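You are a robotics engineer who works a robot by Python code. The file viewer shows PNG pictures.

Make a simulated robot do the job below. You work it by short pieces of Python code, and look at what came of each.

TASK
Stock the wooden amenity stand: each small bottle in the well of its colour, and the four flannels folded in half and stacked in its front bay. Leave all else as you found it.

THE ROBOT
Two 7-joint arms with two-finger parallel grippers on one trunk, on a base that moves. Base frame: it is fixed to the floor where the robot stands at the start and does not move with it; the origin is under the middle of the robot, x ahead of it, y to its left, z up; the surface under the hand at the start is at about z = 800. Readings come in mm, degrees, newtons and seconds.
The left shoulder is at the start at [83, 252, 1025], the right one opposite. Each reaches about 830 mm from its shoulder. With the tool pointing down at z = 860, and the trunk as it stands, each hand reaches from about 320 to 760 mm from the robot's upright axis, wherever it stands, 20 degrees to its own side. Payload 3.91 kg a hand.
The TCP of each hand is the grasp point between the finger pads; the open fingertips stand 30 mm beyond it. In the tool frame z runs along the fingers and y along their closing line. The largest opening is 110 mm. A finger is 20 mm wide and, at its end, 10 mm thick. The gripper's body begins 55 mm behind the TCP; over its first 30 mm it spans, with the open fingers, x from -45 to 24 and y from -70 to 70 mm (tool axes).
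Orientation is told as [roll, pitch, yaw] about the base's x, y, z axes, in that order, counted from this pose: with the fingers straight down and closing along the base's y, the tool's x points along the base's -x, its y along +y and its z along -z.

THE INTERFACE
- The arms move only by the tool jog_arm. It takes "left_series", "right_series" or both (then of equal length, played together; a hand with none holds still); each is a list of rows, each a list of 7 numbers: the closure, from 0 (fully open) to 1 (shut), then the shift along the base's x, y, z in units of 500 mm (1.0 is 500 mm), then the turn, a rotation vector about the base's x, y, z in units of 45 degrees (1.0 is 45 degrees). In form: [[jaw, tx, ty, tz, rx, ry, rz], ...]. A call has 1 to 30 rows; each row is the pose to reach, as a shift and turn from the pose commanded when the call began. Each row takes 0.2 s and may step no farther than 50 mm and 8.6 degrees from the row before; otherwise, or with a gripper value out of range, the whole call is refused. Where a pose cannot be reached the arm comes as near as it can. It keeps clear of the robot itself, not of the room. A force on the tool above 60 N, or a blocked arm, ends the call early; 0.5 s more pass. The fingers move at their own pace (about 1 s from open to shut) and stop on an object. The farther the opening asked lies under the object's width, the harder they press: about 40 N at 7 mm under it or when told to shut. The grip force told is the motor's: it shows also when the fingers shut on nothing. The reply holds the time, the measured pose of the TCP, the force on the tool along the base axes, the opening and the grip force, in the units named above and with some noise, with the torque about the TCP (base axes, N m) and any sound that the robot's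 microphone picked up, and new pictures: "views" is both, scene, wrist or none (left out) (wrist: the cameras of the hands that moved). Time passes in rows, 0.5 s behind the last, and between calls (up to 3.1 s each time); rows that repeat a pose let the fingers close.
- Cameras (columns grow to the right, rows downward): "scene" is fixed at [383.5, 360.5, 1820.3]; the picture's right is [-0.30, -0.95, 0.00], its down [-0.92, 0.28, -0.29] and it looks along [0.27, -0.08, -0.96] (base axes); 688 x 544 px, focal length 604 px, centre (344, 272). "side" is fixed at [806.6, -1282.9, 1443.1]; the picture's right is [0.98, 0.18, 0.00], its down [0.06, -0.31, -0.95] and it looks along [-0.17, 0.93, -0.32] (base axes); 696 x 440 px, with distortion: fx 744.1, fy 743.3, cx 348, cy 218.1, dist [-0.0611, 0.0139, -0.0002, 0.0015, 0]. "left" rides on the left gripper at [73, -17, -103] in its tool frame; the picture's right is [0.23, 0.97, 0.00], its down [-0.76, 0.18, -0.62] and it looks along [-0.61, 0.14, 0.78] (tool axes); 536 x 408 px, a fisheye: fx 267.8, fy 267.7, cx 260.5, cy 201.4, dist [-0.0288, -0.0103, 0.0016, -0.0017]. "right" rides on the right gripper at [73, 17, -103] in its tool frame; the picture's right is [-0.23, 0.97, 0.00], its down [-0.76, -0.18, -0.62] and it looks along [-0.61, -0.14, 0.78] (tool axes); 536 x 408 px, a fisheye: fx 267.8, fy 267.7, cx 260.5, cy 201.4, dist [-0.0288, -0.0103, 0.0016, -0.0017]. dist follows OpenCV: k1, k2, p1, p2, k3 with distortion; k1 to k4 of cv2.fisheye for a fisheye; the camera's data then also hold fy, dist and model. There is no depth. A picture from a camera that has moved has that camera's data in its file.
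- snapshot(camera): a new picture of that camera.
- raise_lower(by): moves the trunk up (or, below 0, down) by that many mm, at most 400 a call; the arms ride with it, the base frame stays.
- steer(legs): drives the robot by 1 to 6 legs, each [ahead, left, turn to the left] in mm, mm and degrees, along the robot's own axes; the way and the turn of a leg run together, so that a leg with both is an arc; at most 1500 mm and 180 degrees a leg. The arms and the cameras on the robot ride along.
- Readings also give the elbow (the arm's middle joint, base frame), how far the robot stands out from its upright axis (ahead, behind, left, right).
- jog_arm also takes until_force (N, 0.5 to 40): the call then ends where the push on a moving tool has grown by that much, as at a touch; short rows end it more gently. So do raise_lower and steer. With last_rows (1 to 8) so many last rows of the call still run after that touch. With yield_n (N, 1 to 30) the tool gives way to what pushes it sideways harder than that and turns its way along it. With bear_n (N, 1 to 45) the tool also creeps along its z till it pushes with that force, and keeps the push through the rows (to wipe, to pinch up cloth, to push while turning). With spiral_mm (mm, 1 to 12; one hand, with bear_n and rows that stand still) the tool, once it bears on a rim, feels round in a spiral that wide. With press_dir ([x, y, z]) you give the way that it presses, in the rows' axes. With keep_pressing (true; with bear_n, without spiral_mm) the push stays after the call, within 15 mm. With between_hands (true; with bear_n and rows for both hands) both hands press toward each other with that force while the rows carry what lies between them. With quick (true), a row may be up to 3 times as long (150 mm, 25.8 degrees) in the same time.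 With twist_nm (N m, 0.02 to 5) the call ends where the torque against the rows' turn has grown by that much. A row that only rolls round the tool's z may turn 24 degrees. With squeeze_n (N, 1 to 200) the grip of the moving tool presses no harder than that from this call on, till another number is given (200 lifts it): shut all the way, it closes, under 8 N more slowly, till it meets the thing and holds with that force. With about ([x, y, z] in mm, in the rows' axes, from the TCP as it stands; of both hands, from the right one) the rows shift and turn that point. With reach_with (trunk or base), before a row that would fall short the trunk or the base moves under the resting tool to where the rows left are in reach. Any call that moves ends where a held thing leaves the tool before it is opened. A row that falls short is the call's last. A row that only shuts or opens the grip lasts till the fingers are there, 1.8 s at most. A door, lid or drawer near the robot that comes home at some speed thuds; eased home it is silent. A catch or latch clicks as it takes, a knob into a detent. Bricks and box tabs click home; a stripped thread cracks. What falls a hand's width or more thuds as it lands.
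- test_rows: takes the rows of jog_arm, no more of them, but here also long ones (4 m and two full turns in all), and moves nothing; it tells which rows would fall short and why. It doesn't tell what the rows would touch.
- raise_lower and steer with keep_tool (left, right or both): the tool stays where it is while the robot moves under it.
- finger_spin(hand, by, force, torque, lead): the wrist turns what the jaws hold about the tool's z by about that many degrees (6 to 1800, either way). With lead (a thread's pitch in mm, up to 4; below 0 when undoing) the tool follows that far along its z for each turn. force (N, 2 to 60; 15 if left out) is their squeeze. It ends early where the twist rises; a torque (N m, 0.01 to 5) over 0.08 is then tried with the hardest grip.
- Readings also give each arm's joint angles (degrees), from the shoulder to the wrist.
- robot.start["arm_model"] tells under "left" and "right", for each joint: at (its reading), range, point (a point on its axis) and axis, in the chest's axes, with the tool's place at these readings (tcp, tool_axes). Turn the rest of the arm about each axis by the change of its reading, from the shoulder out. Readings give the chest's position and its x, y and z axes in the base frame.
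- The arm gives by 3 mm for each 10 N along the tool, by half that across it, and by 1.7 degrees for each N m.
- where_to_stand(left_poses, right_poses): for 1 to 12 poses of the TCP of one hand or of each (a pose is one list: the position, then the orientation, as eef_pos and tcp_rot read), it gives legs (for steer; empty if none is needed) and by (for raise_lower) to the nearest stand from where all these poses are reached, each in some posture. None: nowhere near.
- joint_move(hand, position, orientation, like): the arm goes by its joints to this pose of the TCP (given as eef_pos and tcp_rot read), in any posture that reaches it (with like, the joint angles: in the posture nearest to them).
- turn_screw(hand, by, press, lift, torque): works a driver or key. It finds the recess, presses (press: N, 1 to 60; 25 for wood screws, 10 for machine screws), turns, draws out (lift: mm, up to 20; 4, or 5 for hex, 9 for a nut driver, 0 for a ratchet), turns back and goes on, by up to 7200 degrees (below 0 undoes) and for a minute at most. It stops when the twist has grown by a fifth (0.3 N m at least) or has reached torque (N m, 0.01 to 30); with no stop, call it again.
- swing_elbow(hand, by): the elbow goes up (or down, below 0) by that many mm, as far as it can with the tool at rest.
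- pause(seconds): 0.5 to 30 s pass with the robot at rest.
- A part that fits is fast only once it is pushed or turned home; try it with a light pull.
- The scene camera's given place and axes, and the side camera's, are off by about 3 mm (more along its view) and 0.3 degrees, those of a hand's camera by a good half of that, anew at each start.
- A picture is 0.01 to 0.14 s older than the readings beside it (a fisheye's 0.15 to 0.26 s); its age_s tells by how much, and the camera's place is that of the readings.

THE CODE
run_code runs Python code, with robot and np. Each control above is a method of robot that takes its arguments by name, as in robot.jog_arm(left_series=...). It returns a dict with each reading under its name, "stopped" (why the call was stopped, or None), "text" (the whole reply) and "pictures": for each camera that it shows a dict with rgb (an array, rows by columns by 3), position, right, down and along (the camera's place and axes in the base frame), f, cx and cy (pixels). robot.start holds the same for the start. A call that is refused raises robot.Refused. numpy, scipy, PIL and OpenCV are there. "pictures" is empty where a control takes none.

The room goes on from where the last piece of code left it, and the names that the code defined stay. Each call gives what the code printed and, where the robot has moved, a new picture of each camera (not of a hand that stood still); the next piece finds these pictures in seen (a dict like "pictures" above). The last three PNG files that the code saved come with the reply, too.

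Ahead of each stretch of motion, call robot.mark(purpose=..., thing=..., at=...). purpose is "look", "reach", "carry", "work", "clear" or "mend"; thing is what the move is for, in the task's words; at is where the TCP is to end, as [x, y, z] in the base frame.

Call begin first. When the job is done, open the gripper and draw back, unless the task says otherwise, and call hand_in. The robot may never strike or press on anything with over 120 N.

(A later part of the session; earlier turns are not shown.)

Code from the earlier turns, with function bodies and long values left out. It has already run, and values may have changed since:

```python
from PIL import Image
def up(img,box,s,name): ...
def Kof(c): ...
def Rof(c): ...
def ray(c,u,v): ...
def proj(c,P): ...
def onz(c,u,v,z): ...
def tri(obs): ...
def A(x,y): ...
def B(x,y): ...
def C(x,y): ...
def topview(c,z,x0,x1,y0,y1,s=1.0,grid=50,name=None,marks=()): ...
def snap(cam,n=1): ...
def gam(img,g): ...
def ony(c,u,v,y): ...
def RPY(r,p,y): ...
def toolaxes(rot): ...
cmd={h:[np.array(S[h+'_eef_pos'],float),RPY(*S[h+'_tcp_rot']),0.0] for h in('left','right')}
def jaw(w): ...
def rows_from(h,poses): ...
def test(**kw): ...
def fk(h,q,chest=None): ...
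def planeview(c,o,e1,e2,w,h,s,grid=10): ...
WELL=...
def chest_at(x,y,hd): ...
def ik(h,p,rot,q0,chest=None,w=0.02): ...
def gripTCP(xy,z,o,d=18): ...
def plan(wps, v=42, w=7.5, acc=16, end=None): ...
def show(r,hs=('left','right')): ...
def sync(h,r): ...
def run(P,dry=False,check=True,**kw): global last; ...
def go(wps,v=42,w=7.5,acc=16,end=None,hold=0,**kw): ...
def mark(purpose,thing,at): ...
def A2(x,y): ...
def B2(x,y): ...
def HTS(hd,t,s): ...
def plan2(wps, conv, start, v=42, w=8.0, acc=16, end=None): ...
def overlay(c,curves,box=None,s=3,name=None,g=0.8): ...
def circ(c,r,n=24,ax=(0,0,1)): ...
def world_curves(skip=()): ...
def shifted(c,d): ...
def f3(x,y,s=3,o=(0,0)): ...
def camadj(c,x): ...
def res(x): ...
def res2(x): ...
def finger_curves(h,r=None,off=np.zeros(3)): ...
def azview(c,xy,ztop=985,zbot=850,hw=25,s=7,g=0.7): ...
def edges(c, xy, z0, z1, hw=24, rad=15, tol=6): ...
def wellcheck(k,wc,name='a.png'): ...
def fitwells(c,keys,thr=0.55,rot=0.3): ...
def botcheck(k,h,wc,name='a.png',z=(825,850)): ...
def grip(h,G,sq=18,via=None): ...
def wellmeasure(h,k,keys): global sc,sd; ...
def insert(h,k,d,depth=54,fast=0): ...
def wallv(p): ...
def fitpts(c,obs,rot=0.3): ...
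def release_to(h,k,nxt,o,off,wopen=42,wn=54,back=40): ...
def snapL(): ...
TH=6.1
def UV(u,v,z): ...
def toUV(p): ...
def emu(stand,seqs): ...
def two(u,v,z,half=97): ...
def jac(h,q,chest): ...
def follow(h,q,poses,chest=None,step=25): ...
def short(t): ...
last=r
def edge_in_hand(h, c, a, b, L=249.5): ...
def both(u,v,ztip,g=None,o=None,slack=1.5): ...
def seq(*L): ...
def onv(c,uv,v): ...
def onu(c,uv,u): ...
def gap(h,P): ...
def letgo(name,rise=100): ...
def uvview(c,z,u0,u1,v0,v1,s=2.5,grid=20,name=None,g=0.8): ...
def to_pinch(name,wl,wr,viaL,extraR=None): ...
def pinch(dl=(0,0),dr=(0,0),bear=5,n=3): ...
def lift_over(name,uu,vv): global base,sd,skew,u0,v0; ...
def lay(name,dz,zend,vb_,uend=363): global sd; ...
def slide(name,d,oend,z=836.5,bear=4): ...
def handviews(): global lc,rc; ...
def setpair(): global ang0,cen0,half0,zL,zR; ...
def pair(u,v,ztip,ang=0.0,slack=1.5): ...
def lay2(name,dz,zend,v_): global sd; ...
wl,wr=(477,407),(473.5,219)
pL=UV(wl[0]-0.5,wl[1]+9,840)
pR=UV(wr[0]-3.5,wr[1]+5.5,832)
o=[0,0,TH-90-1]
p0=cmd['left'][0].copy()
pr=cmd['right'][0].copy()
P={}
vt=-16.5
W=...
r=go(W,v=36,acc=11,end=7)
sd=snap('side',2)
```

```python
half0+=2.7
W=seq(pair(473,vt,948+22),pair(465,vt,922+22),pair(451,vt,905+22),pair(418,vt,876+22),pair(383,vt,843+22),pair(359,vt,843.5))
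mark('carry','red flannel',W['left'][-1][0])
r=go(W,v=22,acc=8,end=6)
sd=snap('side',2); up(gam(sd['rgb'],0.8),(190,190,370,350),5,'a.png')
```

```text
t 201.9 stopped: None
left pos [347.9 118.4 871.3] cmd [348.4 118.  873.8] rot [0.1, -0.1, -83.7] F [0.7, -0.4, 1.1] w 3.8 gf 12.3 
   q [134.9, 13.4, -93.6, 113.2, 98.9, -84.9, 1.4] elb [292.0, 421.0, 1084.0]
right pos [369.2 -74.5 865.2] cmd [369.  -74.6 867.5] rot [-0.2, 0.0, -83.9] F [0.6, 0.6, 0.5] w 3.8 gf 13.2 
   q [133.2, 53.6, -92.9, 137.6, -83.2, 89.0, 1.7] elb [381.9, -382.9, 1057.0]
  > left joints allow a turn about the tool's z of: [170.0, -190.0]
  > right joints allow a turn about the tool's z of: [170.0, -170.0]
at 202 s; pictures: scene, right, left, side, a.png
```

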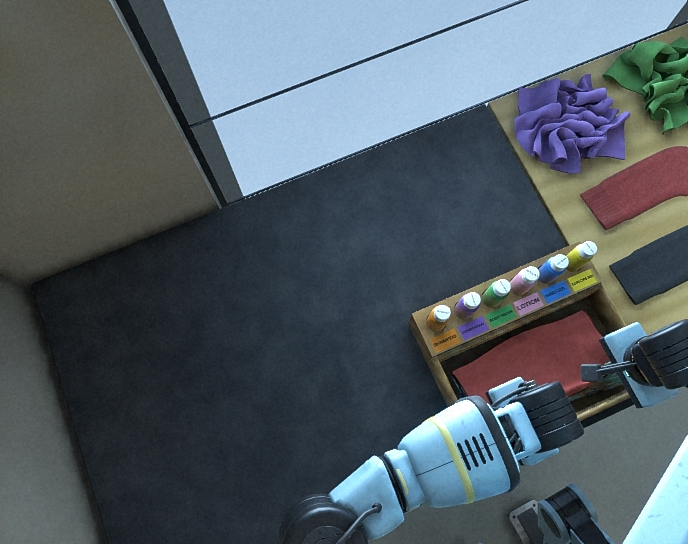

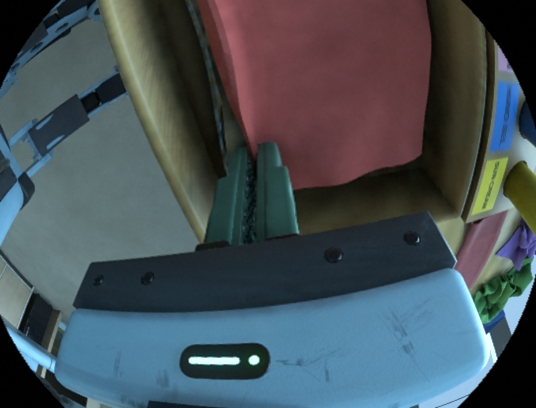

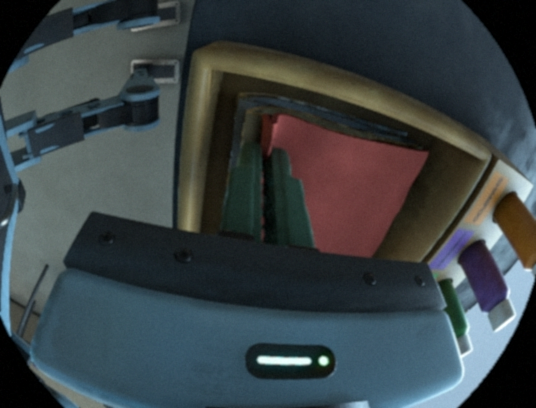

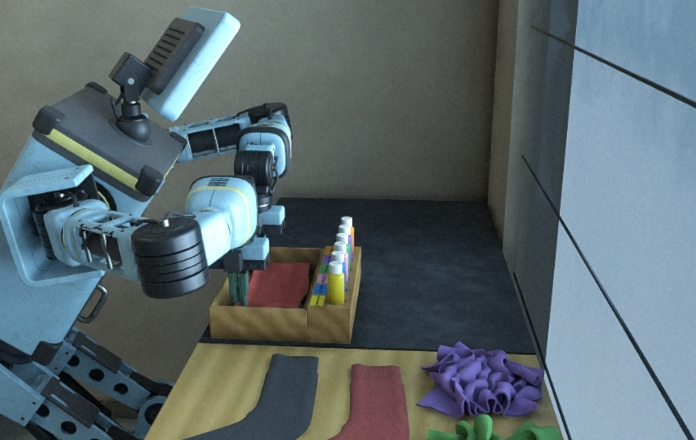

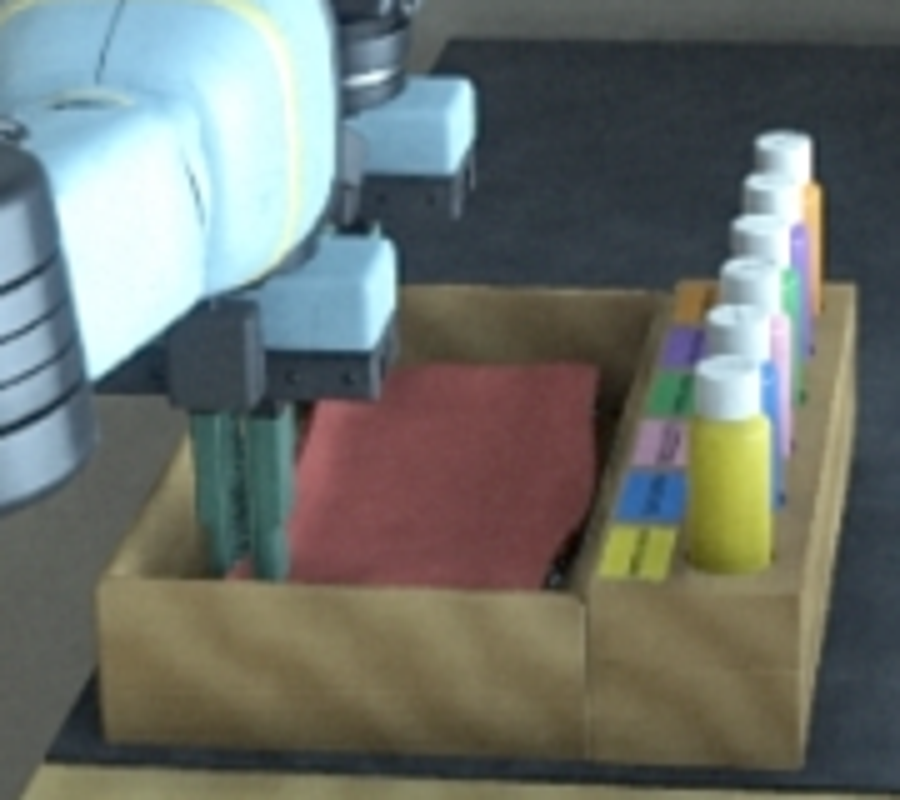

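```python
pl,pr=cmd['left'][0].copy(),cmd['right'][0].copy()
prof=[(3,0),(4,12),(5,22),(9,24),(20,24),(40,24)]
P={h:[(p+[0,0,dz],cmd[h][1],jaw(w)) for dz,w in prof] for h,p in(('left',pl),('right',pr))}
sv={h:list(cmd[h]) for h in cmd}
for h in cmd: cmd[h]=list(P[h][-1])
endL=np.array([370,370,1040.]); endR=np.array([440,-270,1030.])
P2=plan({'left':[(pl+[0,8,85],None,jaw(30)),((pl+endL)/2+[0,0,55],None,jaw(70)),(endL,None,0.0)],
         'right':[(pr+[4,-6,85],None,jaw(30)),((pr+endR)/2+[0,0,55],None,jaw(70)),(endR,None,0.0)]},acc=40,end=10,v=36)
cmd.update(sv)
P={h:P[h]+P2[h] for h in P}
print('wall gap',gap('left',P))
mark('clear','red flannel',endL)
r=run(P)
sc=snap('scene',4); sd=snap('side',4)
uvview(sc,838,300,600,-210,160,3,name='a.png'); up(gam(sd['rgb'],0.8),(190,190,380,350),5,'b.png')
for k in WELL:
    print(k,proj(sc,[*WELL[k],944]),proj(sd,[*WELL[k],944]))
a=overlay(sc,[circ([*WELL[k],944],11.5) for k in WELL],(410,225,620,360),4); b=overlay(sd,[circ([*WELL[k],944],11.5) for k in WELL],(300,200,380,335),4)
Image.fromarray(np.hstack([a,b])).save('c.png')
```

```text
wall gap 84
t 205.9 stopped: None
left pos [ 369.3  370.2 1037.7] cmd [ 370.  370. 1040.] rot [0.0, -0.1, -83.9] F [0.4, -0.1, -0.1] w 108.5 gf 0.0 
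   q [144.9, 46.9, -81.1, 104.9, 110.8, -108.8, -35.1] elb [158.9, 568.1, 1118.3]
right pos [ 441.  -270.  1027.4] cmd [ 440. -270. 1030.] rot [-0.2, 0.1, -83.9] F [0.0, -0.2, 0.0] w 107.8 gf 0.0 
   q [155.3, 78.0, -88.8, 115.8, -68.8, 115.1, -39.5] elb [267.0, -483.0, 1078.1]
  > left joints allow a turn about the tool's z of: [140.0, -210.0]
  > right joints allow a turn about the tool's z of: [210.0, -130.0]
orange [442.2 310.9] [346.4 219.3]
purple [472.4 298.1] [344.2 227.2]
green [502.1 285.4] [342.  235.6]
pink [531.1 272.6] [339.9 244.5]
blue [560.  260.2] [337.5 254.1]
yellow [588.5 247.7] [335.  264.3]
at 206 s; pictures: scene, right, left, side, a.png, b.png, c.png
```

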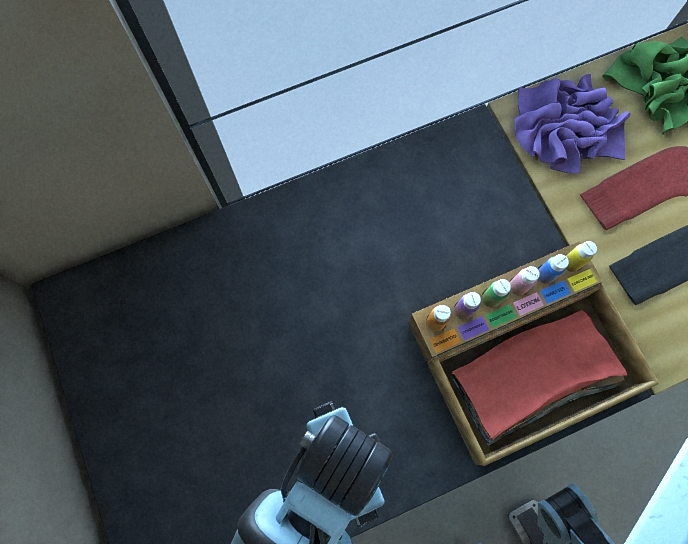

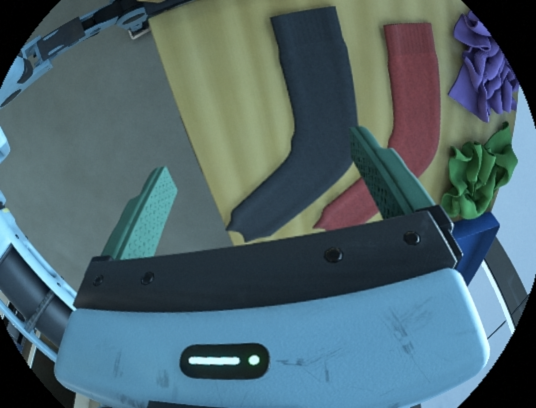

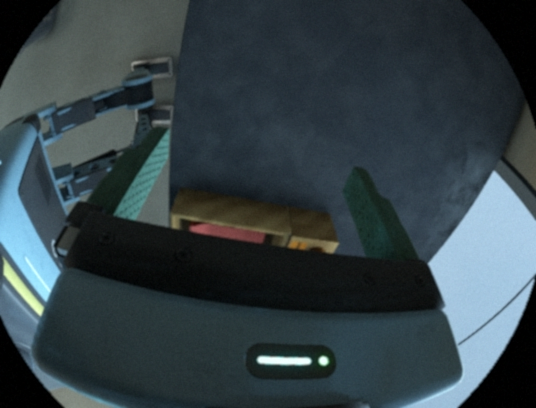

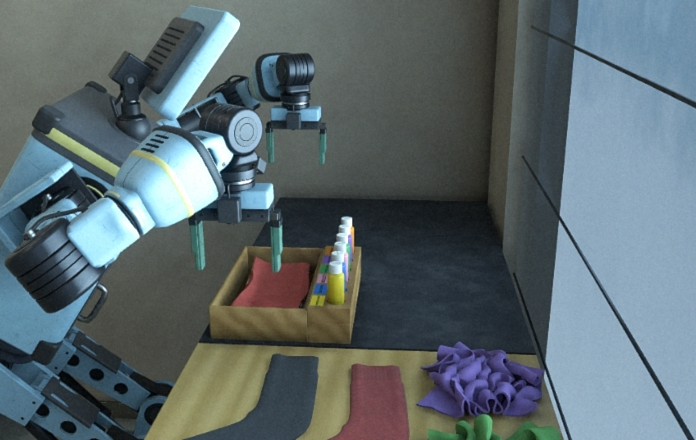

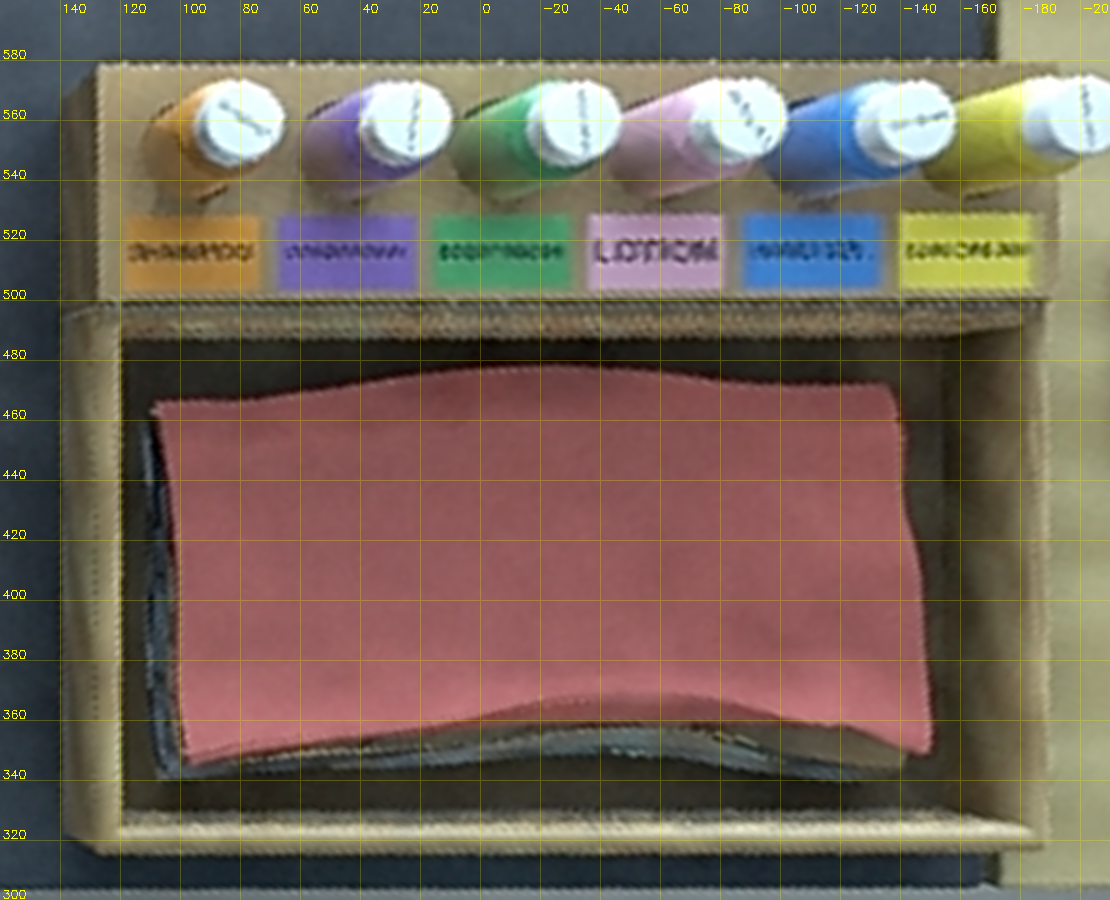

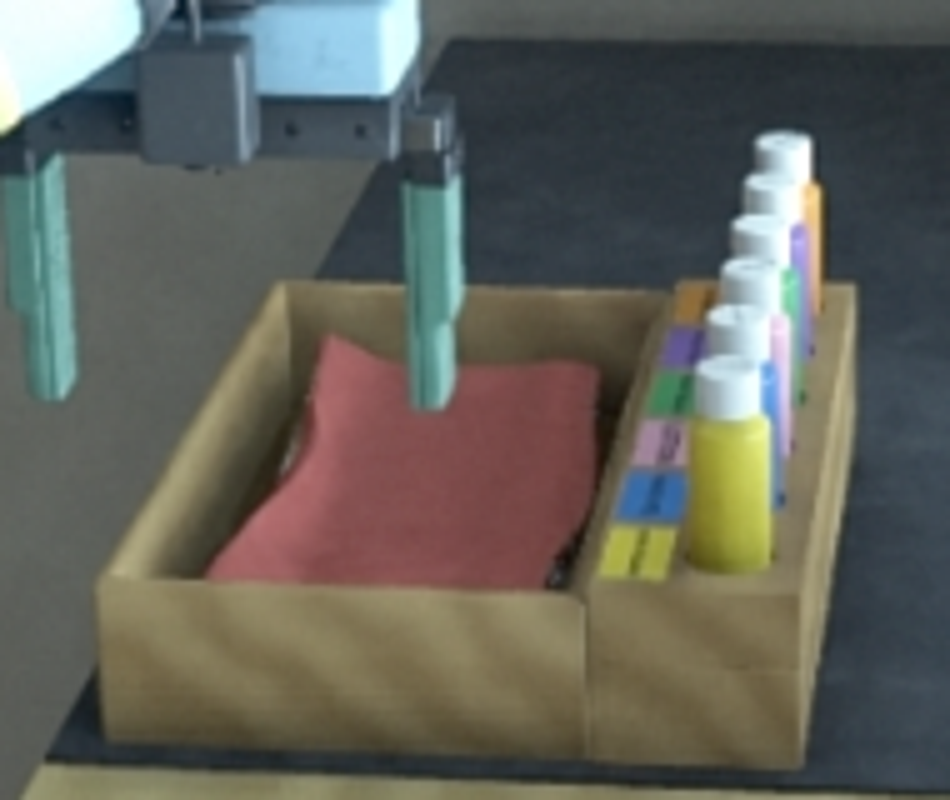

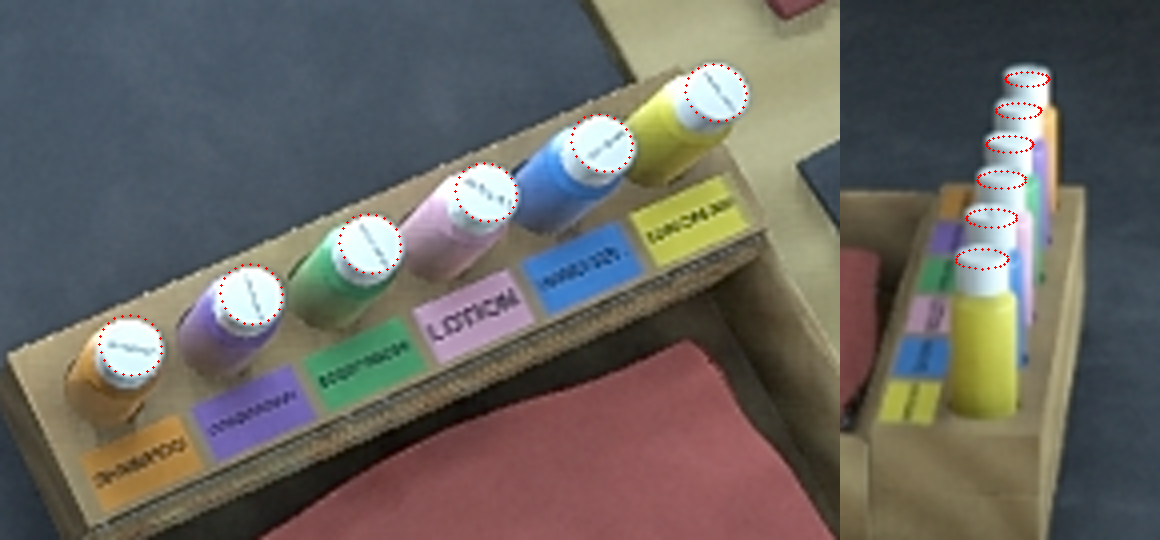

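Request:
hand_in()

```text
Handed in.
```

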